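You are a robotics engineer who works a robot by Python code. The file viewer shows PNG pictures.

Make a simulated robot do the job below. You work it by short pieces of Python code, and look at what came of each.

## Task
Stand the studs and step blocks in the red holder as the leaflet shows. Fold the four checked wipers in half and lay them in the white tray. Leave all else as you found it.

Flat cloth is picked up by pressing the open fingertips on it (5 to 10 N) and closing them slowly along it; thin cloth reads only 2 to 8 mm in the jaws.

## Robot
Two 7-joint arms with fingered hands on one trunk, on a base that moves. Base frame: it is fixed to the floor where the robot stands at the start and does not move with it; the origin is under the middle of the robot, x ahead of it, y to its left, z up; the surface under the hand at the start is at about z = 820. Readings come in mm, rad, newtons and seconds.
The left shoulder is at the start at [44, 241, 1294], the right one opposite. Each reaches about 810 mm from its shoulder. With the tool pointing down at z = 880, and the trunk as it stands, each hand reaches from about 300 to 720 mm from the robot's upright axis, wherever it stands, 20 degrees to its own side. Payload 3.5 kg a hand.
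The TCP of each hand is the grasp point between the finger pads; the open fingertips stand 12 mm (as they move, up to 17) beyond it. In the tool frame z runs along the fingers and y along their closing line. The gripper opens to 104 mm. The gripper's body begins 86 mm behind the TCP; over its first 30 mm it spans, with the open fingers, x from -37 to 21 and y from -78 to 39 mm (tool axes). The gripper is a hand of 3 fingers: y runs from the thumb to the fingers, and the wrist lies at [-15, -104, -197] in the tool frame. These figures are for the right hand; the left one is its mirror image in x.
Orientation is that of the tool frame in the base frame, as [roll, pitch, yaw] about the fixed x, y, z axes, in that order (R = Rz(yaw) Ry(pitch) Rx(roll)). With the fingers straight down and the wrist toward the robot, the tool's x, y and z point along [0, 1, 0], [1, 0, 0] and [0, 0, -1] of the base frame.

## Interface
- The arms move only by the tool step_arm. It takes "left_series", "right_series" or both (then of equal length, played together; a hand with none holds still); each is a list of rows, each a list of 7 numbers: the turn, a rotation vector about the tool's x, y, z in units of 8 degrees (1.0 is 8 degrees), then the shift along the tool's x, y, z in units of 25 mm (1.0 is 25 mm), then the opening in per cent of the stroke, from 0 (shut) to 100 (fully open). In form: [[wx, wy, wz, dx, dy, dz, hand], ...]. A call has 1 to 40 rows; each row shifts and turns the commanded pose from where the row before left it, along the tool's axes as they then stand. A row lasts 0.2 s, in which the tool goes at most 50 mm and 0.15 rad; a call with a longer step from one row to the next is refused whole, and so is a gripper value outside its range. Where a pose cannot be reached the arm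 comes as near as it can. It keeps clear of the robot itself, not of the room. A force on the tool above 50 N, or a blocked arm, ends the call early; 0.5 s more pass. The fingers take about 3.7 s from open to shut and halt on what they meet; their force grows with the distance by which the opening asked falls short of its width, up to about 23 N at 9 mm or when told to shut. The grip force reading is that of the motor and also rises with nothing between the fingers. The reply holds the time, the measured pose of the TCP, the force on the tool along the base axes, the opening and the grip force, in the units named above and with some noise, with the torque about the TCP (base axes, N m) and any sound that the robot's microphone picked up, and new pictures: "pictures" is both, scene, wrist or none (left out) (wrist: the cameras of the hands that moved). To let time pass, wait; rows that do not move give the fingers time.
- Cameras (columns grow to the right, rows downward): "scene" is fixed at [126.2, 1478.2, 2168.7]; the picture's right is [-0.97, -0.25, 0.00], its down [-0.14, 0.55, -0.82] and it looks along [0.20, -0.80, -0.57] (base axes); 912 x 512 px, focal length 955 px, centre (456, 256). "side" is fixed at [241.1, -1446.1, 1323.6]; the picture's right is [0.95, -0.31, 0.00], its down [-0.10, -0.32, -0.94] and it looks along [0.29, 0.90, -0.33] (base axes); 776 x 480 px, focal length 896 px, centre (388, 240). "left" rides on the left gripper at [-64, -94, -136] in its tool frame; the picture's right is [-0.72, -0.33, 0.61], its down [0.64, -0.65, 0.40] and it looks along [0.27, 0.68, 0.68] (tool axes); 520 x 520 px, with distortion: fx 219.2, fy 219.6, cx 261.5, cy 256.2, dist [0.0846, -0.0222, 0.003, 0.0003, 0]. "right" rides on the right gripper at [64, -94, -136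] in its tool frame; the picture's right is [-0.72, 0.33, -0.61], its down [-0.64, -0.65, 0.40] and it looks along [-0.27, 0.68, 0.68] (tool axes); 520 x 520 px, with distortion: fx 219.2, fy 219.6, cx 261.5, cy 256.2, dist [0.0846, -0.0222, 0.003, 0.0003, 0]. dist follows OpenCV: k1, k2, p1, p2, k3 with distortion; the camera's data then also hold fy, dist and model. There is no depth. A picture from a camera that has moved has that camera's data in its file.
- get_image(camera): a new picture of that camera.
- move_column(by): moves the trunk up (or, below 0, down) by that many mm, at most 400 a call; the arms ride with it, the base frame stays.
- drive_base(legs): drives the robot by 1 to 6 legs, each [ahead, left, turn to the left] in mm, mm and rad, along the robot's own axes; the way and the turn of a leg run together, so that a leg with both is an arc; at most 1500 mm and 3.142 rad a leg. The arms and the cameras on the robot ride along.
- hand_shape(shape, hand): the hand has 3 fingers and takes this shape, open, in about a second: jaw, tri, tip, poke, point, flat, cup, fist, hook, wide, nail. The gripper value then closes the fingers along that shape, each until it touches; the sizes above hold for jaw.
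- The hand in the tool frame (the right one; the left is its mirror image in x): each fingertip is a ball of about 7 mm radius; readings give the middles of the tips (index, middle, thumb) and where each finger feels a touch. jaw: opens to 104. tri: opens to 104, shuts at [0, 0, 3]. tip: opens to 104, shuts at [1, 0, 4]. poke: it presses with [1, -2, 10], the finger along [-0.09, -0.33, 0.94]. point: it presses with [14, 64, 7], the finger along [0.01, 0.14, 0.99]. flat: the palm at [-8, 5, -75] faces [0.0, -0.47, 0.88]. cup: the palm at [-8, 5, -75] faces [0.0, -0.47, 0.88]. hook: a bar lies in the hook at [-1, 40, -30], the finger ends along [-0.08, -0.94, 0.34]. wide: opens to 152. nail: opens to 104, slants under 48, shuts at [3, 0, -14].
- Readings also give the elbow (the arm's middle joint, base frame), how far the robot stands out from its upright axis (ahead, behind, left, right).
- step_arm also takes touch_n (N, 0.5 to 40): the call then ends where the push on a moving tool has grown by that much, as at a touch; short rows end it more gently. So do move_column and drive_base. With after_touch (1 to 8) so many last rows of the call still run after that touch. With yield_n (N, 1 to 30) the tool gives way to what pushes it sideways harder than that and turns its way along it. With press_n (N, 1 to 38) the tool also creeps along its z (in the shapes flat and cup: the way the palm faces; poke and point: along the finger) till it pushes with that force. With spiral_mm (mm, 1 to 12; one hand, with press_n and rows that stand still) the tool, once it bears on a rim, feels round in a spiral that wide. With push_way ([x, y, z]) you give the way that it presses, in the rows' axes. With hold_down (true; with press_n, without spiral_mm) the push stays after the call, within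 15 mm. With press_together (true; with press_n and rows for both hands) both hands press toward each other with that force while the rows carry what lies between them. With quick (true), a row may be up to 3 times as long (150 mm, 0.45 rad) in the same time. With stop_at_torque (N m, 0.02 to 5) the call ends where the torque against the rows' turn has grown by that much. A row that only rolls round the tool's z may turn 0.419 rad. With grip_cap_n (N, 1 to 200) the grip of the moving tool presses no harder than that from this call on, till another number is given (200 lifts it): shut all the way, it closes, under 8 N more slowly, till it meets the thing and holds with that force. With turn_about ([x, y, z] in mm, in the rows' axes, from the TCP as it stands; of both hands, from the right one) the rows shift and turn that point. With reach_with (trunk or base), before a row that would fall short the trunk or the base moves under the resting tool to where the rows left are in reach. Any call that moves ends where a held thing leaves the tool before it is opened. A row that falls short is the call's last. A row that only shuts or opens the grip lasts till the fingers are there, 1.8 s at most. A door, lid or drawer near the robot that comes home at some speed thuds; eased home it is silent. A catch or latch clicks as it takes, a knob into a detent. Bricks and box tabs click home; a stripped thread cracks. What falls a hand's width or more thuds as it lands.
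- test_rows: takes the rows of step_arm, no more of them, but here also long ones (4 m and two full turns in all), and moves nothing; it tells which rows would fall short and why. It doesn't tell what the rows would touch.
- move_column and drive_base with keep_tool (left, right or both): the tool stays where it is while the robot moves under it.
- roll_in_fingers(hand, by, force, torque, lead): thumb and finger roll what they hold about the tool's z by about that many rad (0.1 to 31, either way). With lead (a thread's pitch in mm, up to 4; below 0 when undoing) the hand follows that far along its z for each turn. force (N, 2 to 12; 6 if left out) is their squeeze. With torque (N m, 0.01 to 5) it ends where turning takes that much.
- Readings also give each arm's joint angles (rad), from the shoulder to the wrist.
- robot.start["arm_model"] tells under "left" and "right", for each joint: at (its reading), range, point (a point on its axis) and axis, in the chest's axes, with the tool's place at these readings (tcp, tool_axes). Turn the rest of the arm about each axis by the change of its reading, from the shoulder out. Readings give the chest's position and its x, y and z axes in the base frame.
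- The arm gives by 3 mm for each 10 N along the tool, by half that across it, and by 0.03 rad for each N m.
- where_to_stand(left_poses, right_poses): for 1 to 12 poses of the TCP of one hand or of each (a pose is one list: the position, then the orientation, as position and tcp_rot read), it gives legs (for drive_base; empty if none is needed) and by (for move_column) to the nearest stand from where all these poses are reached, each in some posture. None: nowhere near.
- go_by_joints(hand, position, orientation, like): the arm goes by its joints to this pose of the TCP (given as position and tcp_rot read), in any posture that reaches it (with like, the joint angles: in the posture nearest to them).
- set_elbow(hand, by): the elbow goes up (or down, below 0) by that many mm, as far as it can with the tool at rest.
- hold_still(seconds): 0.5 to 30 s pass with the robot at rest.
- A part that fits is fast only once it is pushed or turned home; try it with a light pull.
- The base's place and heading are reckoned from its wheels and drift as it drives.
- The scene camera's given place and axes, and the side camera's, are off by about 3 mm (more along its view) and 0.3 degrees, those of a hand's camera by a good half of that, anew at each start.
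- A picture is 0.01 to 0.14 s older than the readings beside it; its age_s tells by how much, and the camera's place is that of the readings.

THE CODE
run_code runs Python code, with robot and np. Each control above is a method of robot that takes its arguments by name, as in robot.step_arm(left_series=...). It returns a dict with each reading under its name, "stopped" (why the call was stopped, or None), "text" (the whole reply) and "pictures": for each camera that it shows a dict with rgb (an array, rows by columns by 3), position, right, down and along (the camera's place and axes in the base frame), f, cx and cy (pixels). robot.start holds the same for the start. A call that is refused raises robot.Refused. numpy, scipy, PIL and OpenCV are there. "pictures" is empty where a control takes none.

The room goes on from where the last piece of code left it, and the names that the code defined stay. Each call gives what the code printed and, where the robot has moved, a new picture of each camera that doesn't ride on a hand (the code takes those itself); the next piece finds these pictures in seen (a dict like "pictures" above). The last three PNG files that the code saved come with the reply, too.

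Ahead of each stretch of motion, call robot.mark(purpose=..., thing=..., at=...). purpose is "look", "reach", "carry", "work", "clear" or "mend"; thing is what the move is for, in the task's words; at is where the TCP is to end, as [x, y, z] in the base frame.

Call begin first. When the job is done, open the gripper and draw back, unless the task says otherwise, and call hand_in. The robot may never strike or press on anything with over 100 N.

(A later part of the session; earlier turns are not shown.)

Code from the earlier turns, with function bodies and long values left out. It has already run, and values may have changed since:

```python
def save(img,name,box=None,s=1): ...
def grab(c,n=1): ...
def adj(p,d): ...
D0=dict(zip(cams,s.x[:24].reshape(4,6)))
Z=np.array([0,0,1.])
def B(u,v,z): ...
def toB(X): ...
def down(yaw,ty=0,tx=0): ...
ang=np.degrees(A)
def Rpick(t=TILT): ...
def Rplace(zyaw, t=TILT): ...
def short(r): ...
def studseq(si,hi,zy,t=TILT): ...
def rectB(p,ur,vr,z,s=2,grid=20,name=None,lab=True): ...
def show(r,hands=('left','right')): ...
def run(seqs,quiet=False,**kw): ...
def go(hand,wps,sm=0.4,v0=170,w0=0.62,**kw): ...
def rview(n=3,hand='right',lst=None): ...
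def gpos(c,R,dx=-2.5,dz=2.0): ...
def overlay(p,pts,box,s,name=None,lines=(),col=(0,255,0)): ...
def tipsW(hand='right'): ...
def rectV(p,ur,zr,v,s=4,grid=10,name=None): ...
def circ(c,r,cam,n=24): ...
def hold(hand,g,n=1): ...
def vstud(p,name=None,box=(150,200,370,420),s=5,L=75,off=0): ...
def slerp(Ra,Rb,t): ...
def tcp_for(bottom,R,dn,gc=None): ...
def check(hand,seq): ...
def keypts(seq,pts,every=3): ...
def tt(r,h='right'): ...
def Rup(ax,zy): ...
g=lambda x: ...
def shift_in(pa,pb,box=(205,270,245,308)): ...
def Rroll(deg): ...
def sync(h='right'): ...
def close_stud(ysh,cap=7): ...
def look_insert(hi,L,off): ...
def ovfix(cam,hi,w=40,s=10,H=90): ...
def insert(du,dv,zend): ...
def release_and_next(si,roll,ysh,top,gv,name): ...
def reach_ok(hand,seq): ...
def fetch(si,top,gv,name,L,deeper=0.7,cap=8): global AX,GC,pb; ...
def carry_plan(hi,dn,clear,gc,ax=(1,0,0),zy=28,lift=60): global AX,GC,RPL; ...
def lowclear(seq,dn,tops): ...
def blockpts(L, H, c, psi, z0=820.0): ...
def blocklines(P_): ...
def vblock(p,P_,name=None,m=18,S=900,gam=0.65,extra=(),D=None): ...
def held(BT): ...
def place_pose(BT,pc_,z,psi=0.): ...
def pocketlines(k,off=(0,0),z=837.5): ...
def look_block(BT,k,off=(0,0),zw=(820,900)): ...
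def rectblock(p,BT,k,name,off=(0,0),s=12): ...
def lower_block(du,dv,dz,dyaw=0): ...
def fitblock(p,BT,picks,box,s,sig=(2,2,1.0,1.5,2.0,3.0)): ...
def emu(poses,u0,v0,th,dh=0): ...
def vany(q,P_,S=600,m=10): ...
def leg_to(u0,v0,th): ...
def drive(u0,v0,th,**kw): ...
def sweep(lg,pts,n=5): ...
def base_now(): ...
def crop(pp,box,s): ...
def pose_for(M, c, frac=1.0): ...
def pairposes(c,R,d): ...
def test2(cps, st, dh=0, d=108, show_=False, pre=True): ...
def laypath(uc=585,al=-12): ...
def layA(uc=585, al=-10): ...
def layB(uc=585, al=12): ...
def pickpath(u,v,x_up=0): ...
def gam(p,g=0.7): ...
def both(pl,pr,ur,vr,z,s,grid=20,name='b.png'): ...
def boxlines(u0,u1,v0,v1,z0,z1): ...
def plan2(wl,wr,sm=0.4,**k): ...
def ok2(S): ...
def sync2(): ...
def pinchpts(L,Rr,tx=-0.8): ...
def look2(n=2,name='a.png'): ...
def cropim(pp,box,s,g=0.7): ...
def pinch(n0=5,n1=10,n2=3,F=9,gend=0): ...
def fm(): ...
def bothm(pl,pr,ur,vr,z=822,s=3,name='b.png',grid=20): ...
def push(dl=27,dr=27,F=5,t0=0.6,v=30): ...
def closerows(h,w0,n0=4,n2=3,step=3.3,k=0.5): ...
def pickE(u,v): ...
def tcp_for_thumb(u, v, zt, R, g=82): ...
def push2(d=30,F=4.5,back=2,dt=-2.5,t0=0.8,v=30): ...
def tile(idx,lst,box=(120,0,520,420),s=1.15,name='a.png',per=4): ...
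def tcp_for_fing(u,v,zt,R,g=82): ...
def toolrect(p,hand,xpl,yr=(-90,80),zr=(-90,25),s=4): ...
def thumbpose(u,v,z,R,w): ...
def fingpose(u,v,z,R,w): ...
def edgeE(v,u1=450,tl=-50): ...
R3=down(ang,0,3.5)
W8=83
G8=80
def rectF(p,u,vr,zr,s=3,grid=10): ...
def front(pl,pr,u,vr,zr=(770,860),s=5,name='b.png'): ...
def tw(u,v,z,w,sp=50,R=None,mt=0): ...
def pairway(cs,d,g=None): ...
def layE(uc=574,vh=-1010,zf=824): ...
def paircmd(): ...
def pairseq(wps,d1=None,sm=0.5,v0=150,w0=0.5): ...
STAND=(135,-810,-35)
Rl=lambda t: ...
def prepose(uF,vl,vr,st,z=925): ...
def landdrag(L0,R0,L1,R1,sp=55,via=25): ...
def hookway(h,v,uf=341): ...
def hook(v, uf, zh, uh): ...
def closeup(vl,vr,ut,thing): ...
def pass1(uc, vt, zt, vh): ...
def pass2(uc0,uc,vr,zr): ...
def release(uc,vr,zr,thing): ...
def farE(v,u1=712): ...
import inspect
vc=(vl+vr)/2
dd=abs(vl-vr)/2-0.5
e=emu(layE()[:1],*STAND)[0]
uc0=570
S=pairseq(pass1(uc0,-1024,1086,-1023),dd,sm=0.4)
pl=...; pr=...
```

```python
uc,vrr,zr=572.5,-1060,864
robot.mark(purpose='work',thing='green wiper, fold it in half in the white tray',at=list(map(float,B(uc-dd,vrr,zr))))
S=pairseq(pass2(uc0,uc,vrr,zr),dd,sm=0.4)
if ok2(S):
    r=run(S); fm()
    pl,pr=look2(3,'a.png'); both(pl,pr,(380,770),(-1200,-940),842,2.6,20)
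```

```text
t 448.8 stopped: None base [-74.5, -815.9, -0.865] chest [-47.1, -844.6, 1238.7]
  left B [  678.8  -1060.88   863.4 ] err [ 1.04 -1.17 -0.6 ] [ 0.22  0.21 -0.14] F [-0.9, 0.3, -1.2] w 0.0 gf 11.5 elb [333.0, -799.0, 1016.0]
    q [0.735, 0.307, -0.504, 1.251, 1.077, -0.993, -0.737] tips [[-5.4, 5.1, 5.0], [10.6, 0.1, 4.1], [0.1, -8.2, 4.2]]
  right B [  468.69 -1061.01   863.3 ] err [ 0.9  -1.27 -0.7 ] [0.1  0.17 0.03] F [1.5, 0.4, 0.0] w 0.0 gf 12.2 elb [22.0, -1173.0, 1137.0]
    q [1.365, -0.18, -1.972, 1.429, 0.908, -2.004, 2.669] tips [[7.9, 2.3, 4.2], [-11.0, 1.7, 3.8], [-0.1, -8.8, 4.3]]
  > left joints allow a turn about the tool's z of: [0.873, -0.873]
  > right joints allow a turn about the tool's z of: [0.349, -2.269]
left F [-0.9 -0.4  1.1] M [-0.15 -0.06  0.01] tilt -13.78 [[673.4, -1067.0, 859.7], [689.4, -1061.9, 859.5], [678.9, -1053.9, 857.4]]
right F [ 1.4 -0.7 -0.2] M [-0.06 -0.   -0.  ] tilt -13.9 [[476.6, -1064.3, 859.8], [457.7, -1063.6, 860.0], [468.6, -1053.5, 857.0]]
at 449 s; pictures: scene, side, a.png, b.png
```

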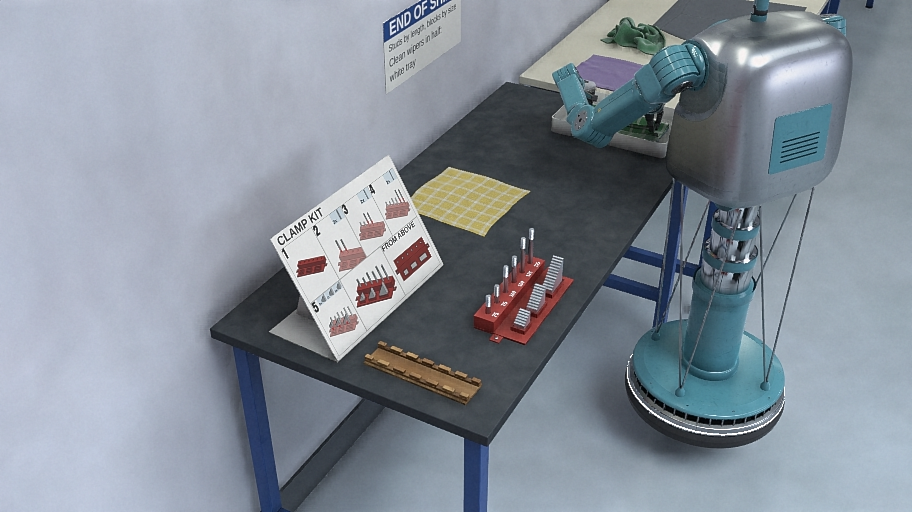

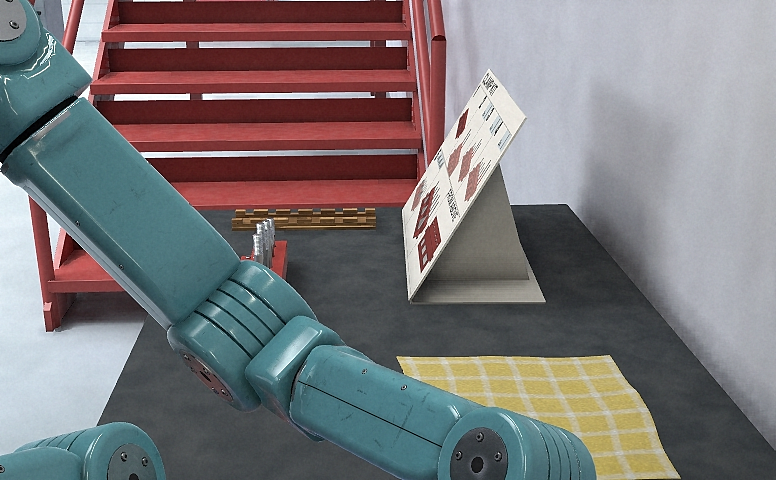

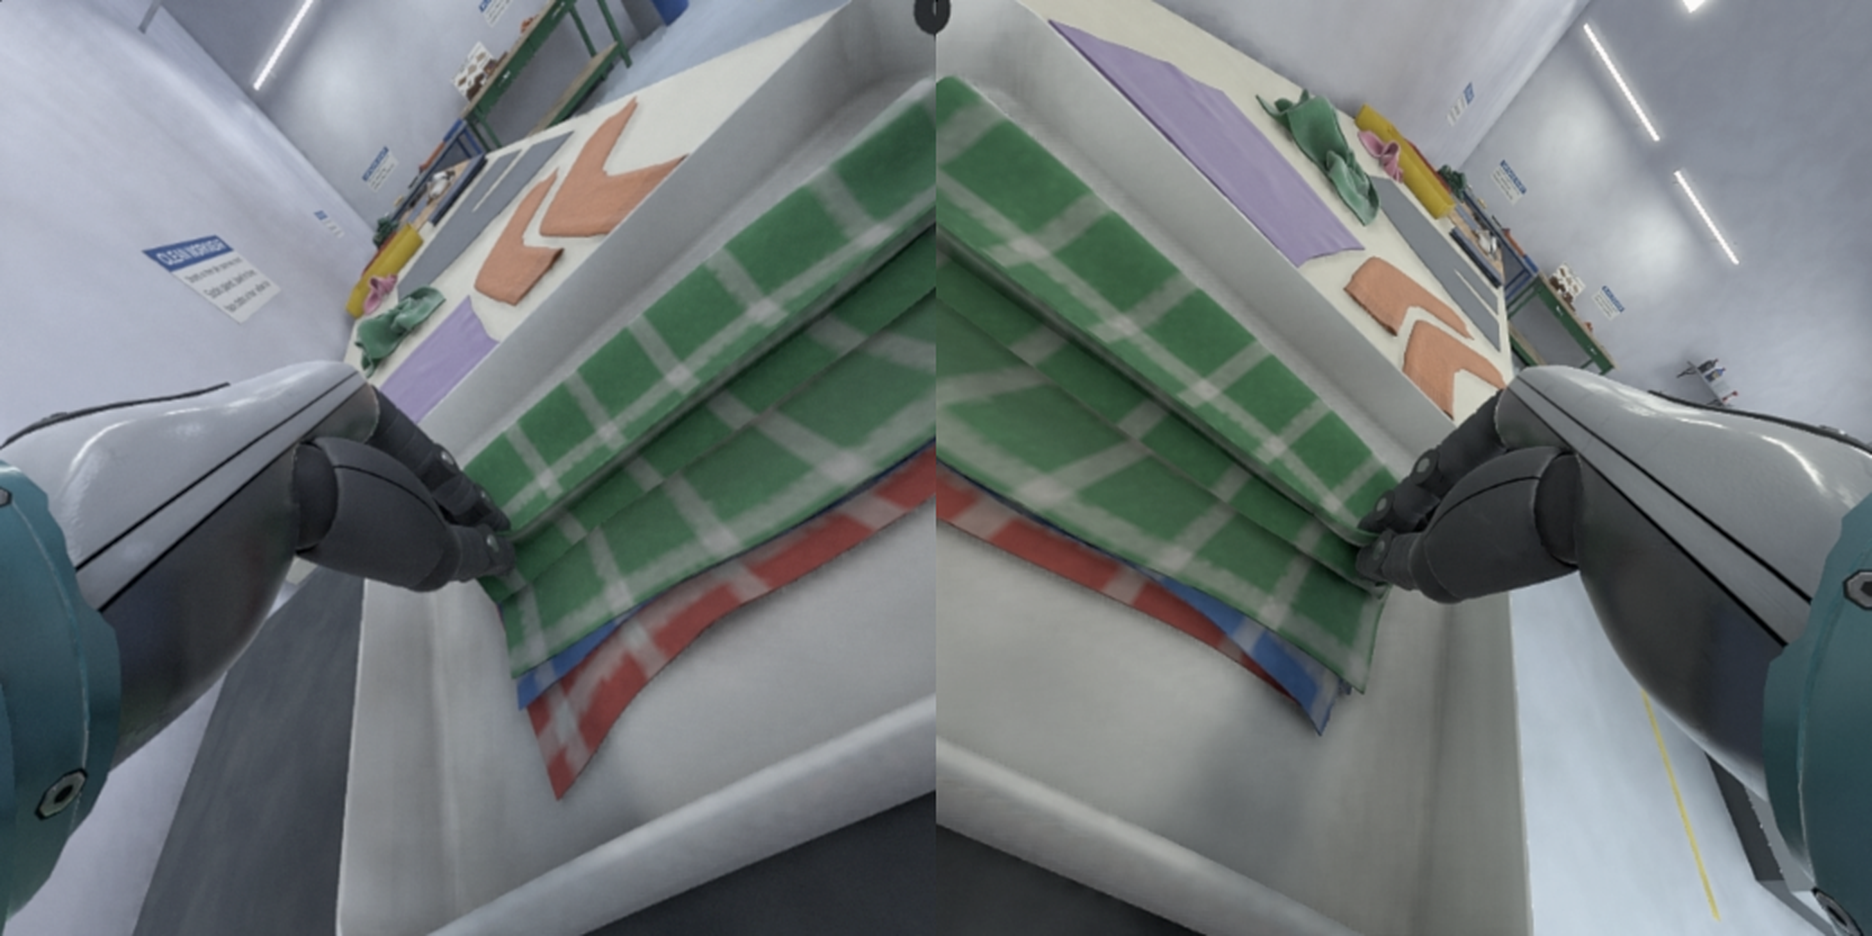

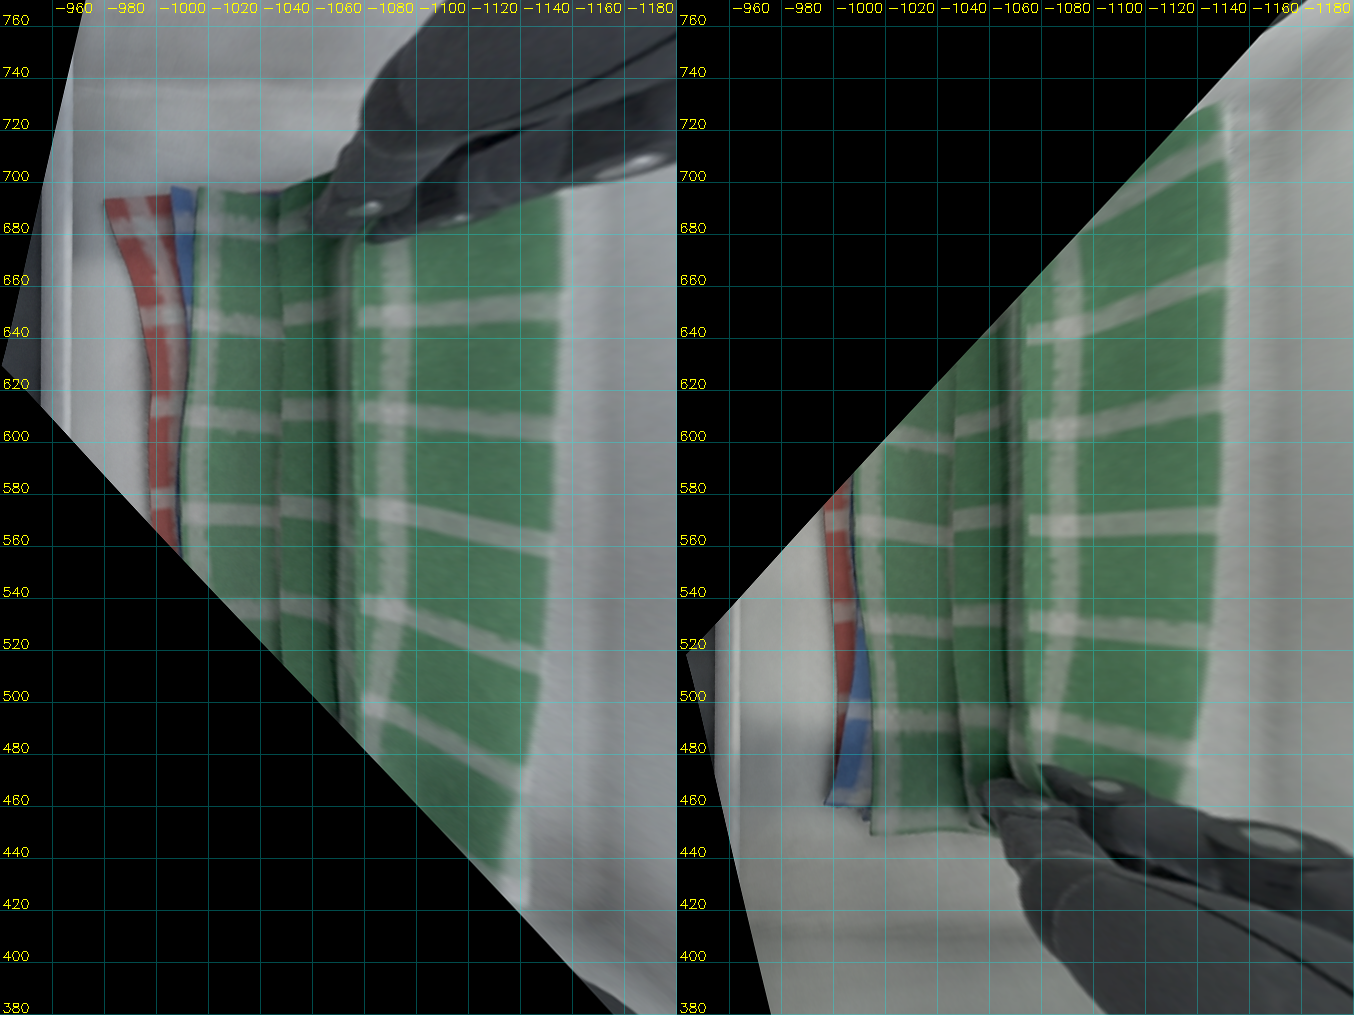

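```python
r=release(uc,vrr,zr,'green wiper')
pl,pr=look2(3,'a.png'); both(pl,pr,(380,770),(-1200,-940),842,2.6,20)
```

```text
t 454.2 stopped: None base [-74.5, -815.9, -0.865] chest [-47.0, -844.7, 1238.5]
  left B [  678.52 -1058.57   989.3 ] err [ 0.59 -1.78 -0.7 ] [-0.09 -0.11 -0.07] F [-0.2, 0.2, -1.7] w 81.6 gf 0.0 elb [367.9, -845.0, 1083.0]
    q [1.042, 0.304, -0.583, 1.353, 0.981, -1.433, -0.389] tips [[-6.2, 47.5, 3.7], [11.2, 47.7, 3.5], [-0.4, -50.4, 3.4]]
  right B [  468.54 -1057.64   989.1 ] err [ 0.85 -0.88 -0.9 ] [ 0.09 -0.   -0.13] F [-0.3, -0.2, -0.8] w 81.6 gf 0.0 elb [3.0, -1224.0, 1250.0]
    q [1.74, -0.014, -1.796, 1.726, 1.316, -1.918, 2.667] tips [[6.9, 48.3, 4.5], [-11.7, 49.0, 4.0], [-0.1, -48.8, 3.2]]
  > left joints allow a turn about the tool's z of: [0.873, -1.047]
  > right joints allow a turn about the tool's z of: [0.524, -2.094]
left F [-0.2 -0.1  1.7] M [-0.15  0.03 -0.01] tilt -0.09 [[672.4, -1106.1, 985.7], [689.8, -1106.3, 985.9], [678.0, -1008.2, 985.8]]
right F [-0.2  0.3  0.8] M [-0.02  0.05 -0.03] tilt 0.09 [[475.5, -1105.9, 984.5], [456.9, -1106.7, 985.0], [468.3, -1008.8, 986.0]]
at 454 s; pictures: scene, side, a.png, b.png
```

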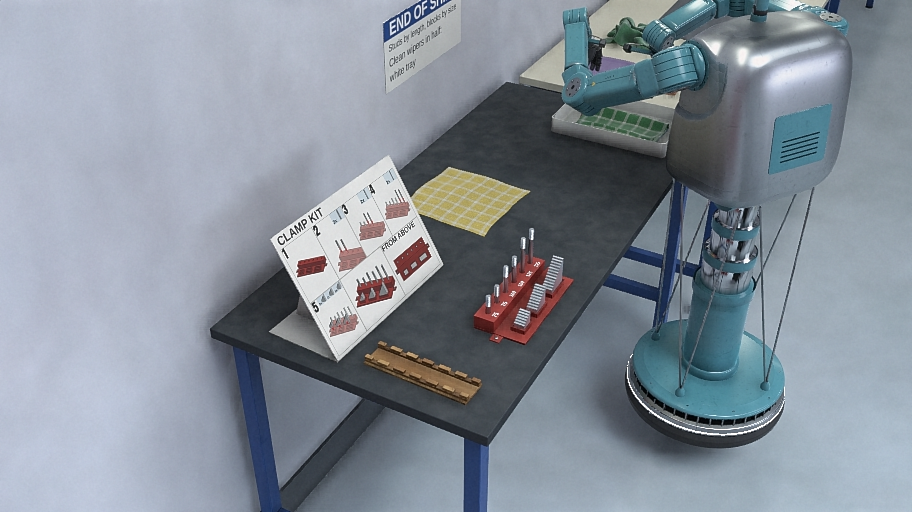

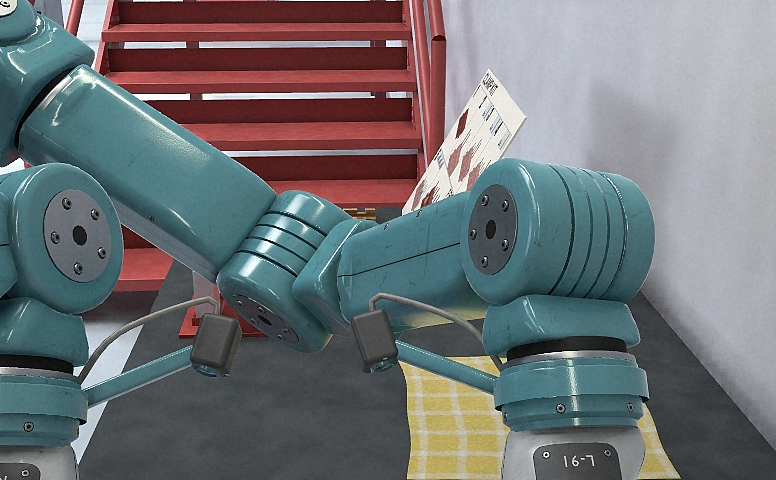

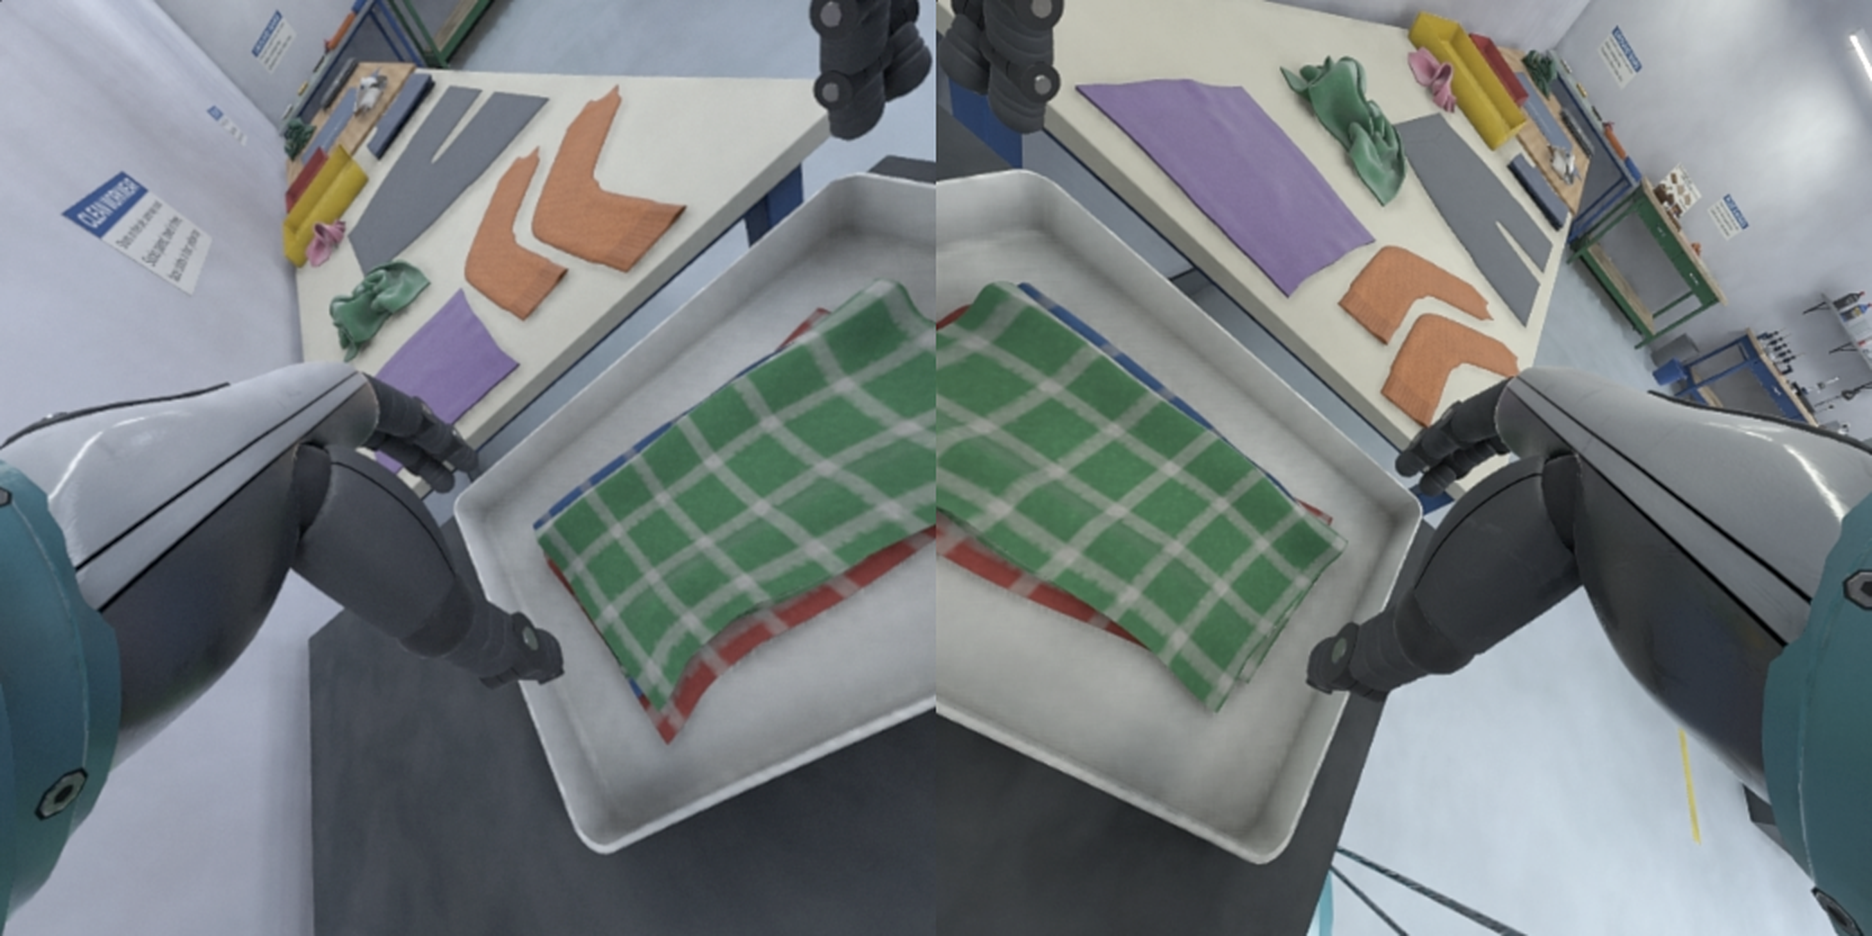

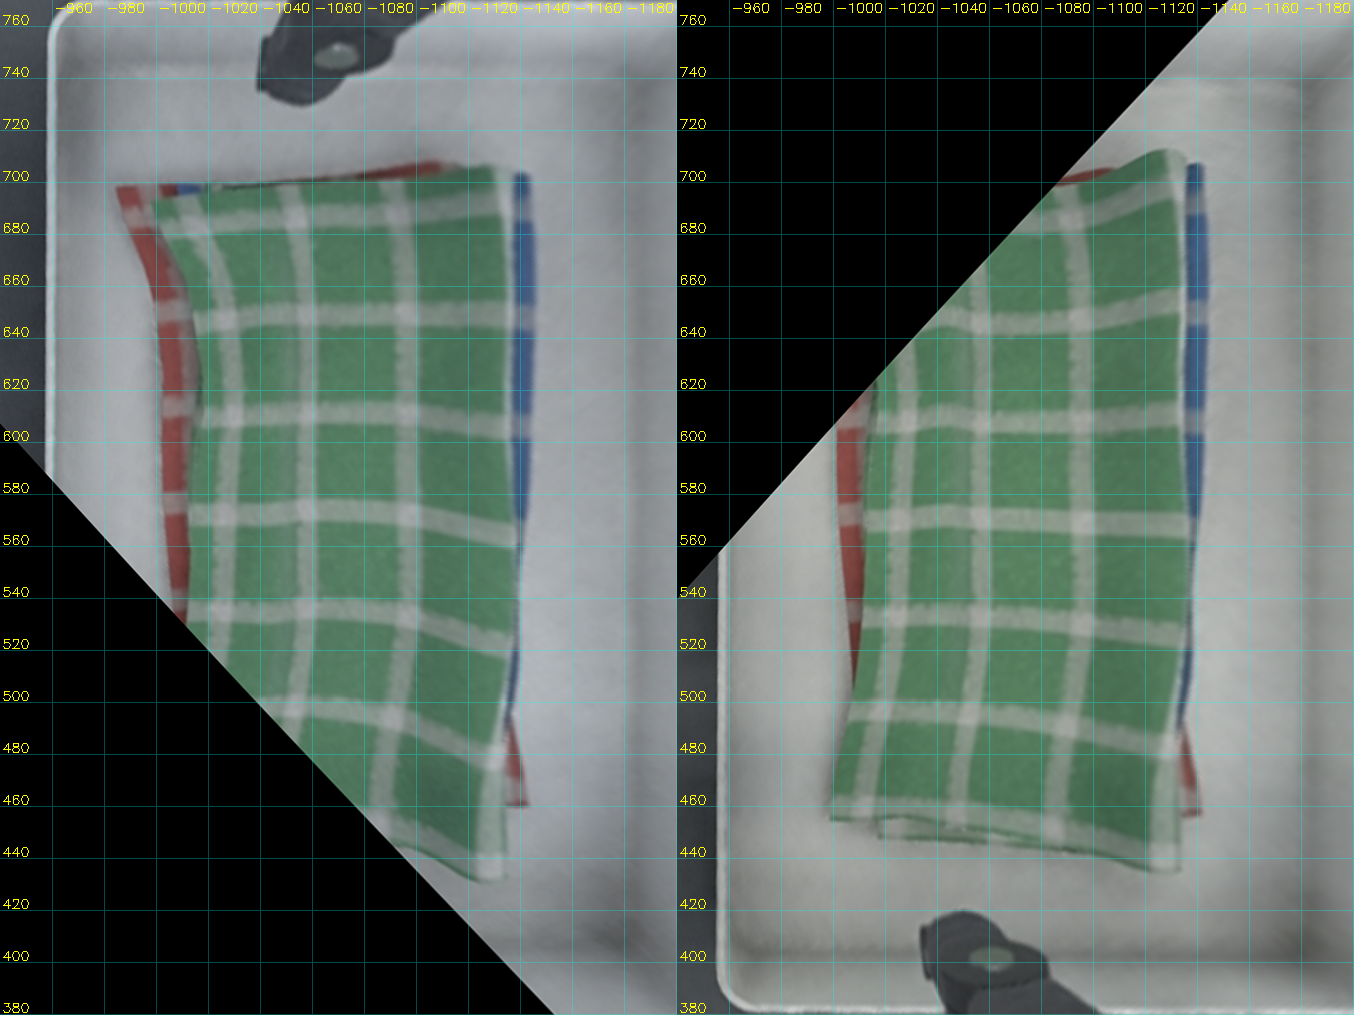

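```python
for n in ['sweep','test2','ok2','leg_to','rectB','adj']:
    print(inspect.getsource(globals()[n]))
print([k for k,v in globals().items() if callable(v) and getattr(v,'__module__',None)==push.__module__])
sc=grab('scene',4); sd=grab('side',4)
print(D0.keys())
```

```text
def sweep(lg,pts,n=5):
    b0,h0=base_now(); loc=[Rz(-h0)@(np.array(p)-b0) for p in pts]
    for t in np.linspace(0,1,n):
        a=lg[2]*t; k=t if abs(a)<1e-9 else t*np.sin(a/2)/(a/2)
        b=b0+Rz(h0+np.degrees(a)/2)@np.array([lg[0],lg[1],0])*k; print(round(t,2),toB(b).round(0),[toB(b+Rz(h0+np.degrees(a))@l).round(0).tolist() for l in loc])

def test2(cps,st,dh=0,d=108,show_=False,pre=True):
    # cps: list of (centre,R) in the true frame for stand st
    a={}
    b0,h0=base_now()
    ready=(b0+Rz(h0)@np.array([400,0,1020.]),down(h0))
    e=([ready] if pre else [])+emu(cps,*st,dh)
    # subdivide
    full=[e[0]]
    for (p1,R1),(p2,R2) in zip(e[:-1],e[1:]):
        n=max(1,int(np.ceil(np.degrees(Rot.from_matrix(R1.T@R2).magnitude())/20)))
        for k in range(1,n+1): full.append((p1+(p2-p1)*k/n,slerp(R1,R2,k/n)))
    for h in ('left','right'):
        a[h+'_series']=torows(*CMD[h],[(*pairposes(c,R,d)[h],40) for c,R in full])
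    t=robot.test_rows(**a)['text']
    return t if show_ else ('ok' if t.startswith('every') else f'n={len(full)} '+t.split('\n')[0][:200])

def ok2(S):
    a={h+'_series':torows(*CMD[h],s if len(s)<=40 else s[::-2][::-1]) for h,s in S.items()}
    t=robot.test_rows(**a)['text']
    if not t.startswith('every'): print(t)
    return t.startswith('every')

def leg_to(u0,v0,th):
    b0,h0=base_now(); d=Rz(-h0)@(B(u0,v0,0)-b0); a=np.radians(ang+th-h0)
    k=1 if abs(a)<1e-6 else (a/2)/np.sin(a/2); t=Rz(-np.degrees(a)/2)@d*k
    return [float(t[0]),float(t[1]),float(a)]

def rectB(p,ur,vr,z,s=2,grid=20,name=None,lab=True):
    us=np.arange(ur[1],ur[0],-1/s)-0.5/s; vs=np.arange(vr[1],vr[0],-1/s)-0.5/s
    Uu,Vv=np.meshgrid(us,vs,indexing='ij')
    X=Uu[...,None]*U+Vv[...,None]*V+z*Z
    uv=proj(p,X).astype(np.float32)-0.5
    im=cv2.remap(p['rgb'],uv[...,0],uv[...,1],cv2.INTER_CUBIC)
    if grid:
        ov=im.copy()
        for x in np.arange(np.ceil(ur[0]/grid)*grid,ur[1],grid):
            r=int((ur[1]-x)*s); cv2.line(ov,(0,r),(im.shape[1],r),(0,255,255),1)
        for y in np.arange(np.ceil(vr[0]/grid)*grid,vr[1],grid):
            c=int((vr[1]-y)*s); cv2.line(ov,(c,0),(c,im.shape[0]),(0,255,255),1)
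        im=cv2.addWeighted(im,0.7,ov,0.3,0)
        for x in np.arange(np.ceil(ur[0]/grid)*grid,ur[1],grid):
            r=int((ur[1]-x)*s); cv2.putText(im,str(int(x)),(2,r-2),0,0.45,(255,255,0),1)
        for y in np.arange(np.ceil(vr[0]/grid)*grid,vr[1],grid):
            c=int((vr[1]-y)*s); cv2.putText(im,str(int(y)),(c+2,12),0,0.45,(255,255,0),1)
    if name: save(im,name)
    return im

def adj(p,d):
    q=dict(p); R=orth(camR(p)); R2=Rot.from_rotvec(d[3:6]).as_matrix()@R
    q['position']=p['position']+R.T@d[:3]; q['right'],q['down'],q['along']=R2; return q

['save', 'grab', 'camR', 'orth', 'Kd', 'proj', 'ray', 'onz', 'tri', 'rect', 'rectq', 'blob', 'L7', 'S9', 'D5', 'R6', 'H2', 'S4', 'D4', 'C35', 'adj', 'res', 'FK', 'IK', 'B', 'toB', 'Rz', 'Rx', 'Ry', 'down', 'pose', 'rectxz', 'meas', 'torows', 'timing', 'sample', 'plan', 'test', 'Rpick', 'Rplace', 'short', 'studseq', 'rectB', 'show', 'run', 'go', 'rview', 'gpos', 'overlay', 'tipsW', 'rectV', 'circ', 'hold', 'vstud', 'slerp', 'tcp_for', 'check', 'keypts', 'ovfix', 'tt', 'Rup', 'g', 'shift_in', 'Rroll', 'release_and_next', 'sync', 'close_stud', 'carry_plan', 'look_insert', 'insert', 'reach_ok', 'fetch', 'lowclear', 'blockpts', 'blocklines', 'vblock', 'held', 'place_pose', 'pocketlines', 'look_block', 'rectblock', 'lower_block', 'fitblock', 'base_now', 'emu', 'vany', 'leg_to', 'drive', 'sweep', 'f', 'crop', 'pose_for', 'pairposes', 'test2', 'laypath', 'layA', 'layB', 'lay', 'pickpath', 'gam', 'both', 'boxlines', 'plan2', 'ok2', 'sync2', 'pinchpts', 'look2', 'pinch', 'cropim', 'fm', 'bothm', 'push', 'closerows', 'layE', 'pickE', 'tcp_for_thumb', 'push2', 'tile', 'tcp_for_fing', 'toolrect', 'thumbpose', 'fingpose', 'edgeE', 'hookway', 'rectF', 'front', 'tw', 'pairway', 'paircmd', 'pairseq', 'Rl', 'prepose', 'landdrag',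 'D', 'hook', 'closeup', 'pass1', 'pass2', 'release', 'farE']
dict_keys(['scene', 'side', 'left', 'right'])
at 454 s; pictures: none, as the robot has not moved
```

```python
save(np.hstack([rectB(adj(sc,D0['scene']),(600,960),(-660,-300),822,2.4,20),rectB(adj(sd,D0['side']),(600,960),(-660,-300),822,2.4,20)]),'b.png')
stand=(10,-478,0)
PP=prepose(680,-372,-586,stand,z=935)
print({h:toB(PP[h][0]) for h in PP})
S=plan2([(PP['left'][0],PP['left'][1],G8)],[(PP['right'][0],PP['right'][1],G8)])
print(ok2(S),len(S['left']))
lg=leg_to(*stand); print(lg)
sweep(lg,[PP['left'][0],PP['right'][0],PP['left'][0]+PP['left'][1]@np.array([15,-104,-197])],6)
```

```text
{'left': array([  701.41, -1079.  ,   942.15]), 'right': array([  578.52, -1254.2 ,   942.15])}
True 10
[-218.7791427961264, 283.1583491892391, 0.6116945253838703]
0.0 [ 131. -809.    0.] [[701.0, -1079.0, 942.0], [579.0, -1254.0, 942.0], [635.0, -1014.0, 1145.0]]
0.2 [ 124. -738.    0.] [[722.0, -936.0, 942.0], [622.0, -1125.0, 942.0], [649.0, -880.0, 1145.0]]
0.4 [ 108. -668.    0.] [[726.0, -792.0, 942.0], [649.0, -992.0, 942.0], [646.0, -745.0, 1145.0]]
0.6 [  83. -601.    0.] [[712.0, -649.0, 942.0], [660.0, -856.0, 942.0], [626.0, -612.0, 1145.0]]
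0.8 [  50. -537.    0.] [[680.0, -508.0, 942.0], [654.0, -720.0, 942.0], [591.0, -482.0, 1145.0]]
1.0 [  10. -478.    0.] [[632.0, -372.0, 942.0], [632.0, -586.0, 942.0], [540.0, -357.0, 1145.0]]
at 454 s; pictures: scene, side, b.png
```

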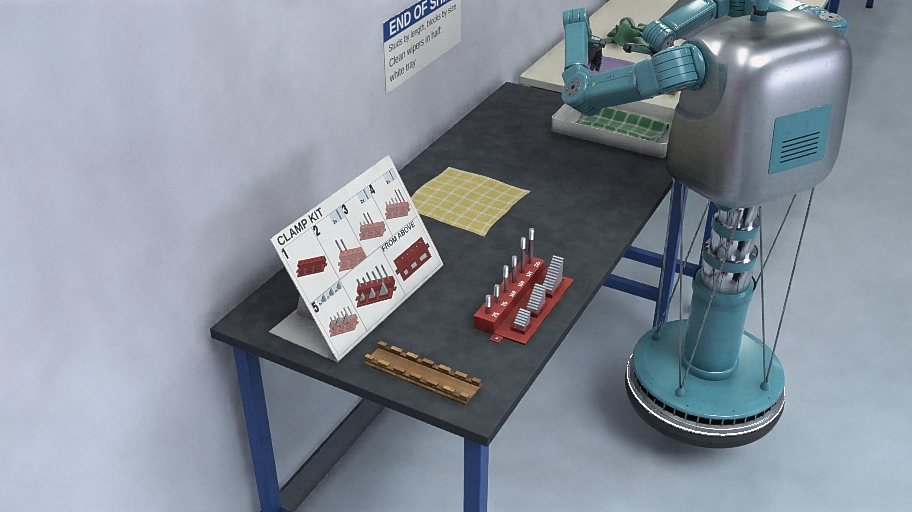

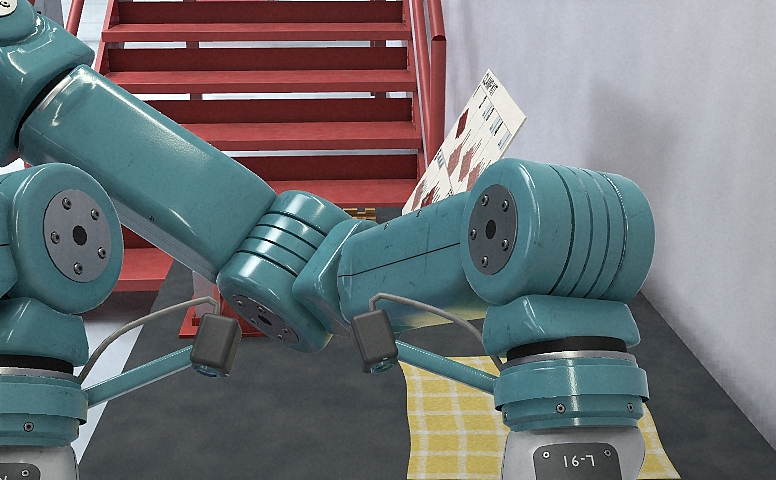

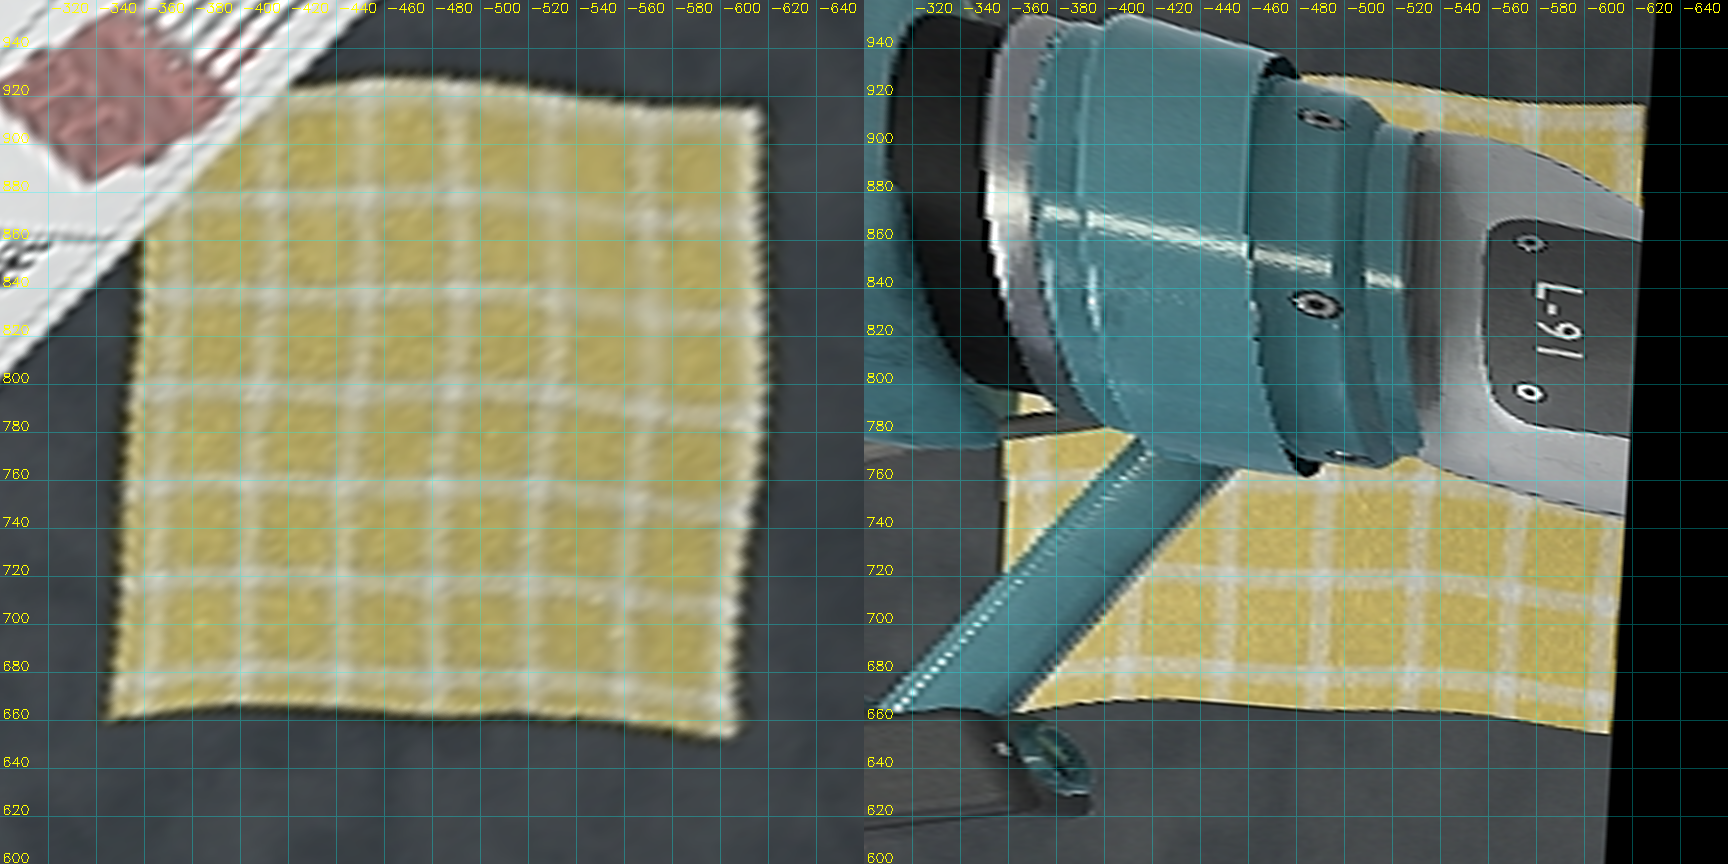

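```python
robot.mark(purpose='reach',thing='yellow wiper',at=list(map(float,fingpose(706,-586,832,R3,W8))))
r=run(S)
if not r['stopped']:
    r=drive(*stand); fm()
    pl,pr=look2(3,'a.png'); bothm(pl,pr,(620,860),(-640,-320),z=822,s=2.8)
```

```text
t 456.9 stopped: None base [-74.5, -815.9, -0.865] chest [-47.0, -844.5, 1239.1]
  left B [  702.56 -1079.33   941.1 ] err [ 1.02 -0.61 -1.05] [0.03 0.12 0.1 ] F [-0.1, -0.3, -1.0] w 81.6 gf 0.1 elb [326.0, -876.0, 1062.0]
    q [0.981, 0.134, -0.656, 1.307, 0.283, -1.47, 0.583] tips [[-6.2, 47.5, 3.7], [11.2, 47.7, 3.5], [-0.4, -50.4, 3.4]]
  right B [  579.62 -1254.66   941.1 ] err [ 0.94 -0.72 -1.05] [-0.09 -0.   -0.01] F [-0.6, 0.0, -0.3] w 81.6 gf 0.0 elb [-87.0, -1290.0, 1237.0]
    q [1.71, 0.353, -1.96, 1.319, 1.117, -0.932, 1.225] tips [[6.9, 48.3, 4.5], [-11.7, 49.0, 4.0], [-0.1, -48.8, 3.2]]
  > left joints allow a turn about the tool's z of: [1.396, -1.222]
  > right joints allow a turn about the tool's z of: [1.222, -1.396]
leg [-218.78  283.16    0.61] -> base [  16.75 -479.38    0.  ] -0.4548423143578191
t 459.6 stopped: None base [-103.4, -468.4, -0.255] chest [-66.0, -476.8, 1239.1]
  left B [ 639.24 -378.77  941.  ] err [0. 0. 0.] [0. 0. 0.] F [0.8, -0.5, -1.0] w 81.6 gf 0.1 elb [259.0, -290.0, 1062.0]
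    q [0.981, 0.134, -0.656, 1.307, 0.283, -1.47, 0.581] tips [[-6.2, 47.5, 3.7], [11.2, 47.7, 3.5], [-0.4, -50.4, 3.4]]
  right B [ 637.44 -593.    941.  ] err [0. 0. 0.] [0. 0. 0.] F [0.4, -0.6, -0.5] w 81.6 gf 0.1 elb [153.0, -866.0, 1237.0]
    q [1.71, 0.353, -1.96, 1.319, 1.115, -0.932, 1.227] tips [[6.9, 48.3, 4.5], [-11.7, 49.0, 4.0], [-0.1, -48.8, 3.2]]
left F [-0.3  1.   0.9] M [ 0.05  0.03 -0.  ] tilt 3.53 [[686.4, -385.4, 934.4], [686.7, -368.0, 934.6], [588.7, -378.7, 940.7]]
right F [-0.5  0.6  0.5] M [ 0.04  0.08 -0.05] tilt 3.41 [[685.4, -586.5, 933.6], [686.0, -605.1, 934.1], [588.5, -592.7, 940.7]]
at 460 s; pictures: scene, side, a.png, b.png
```

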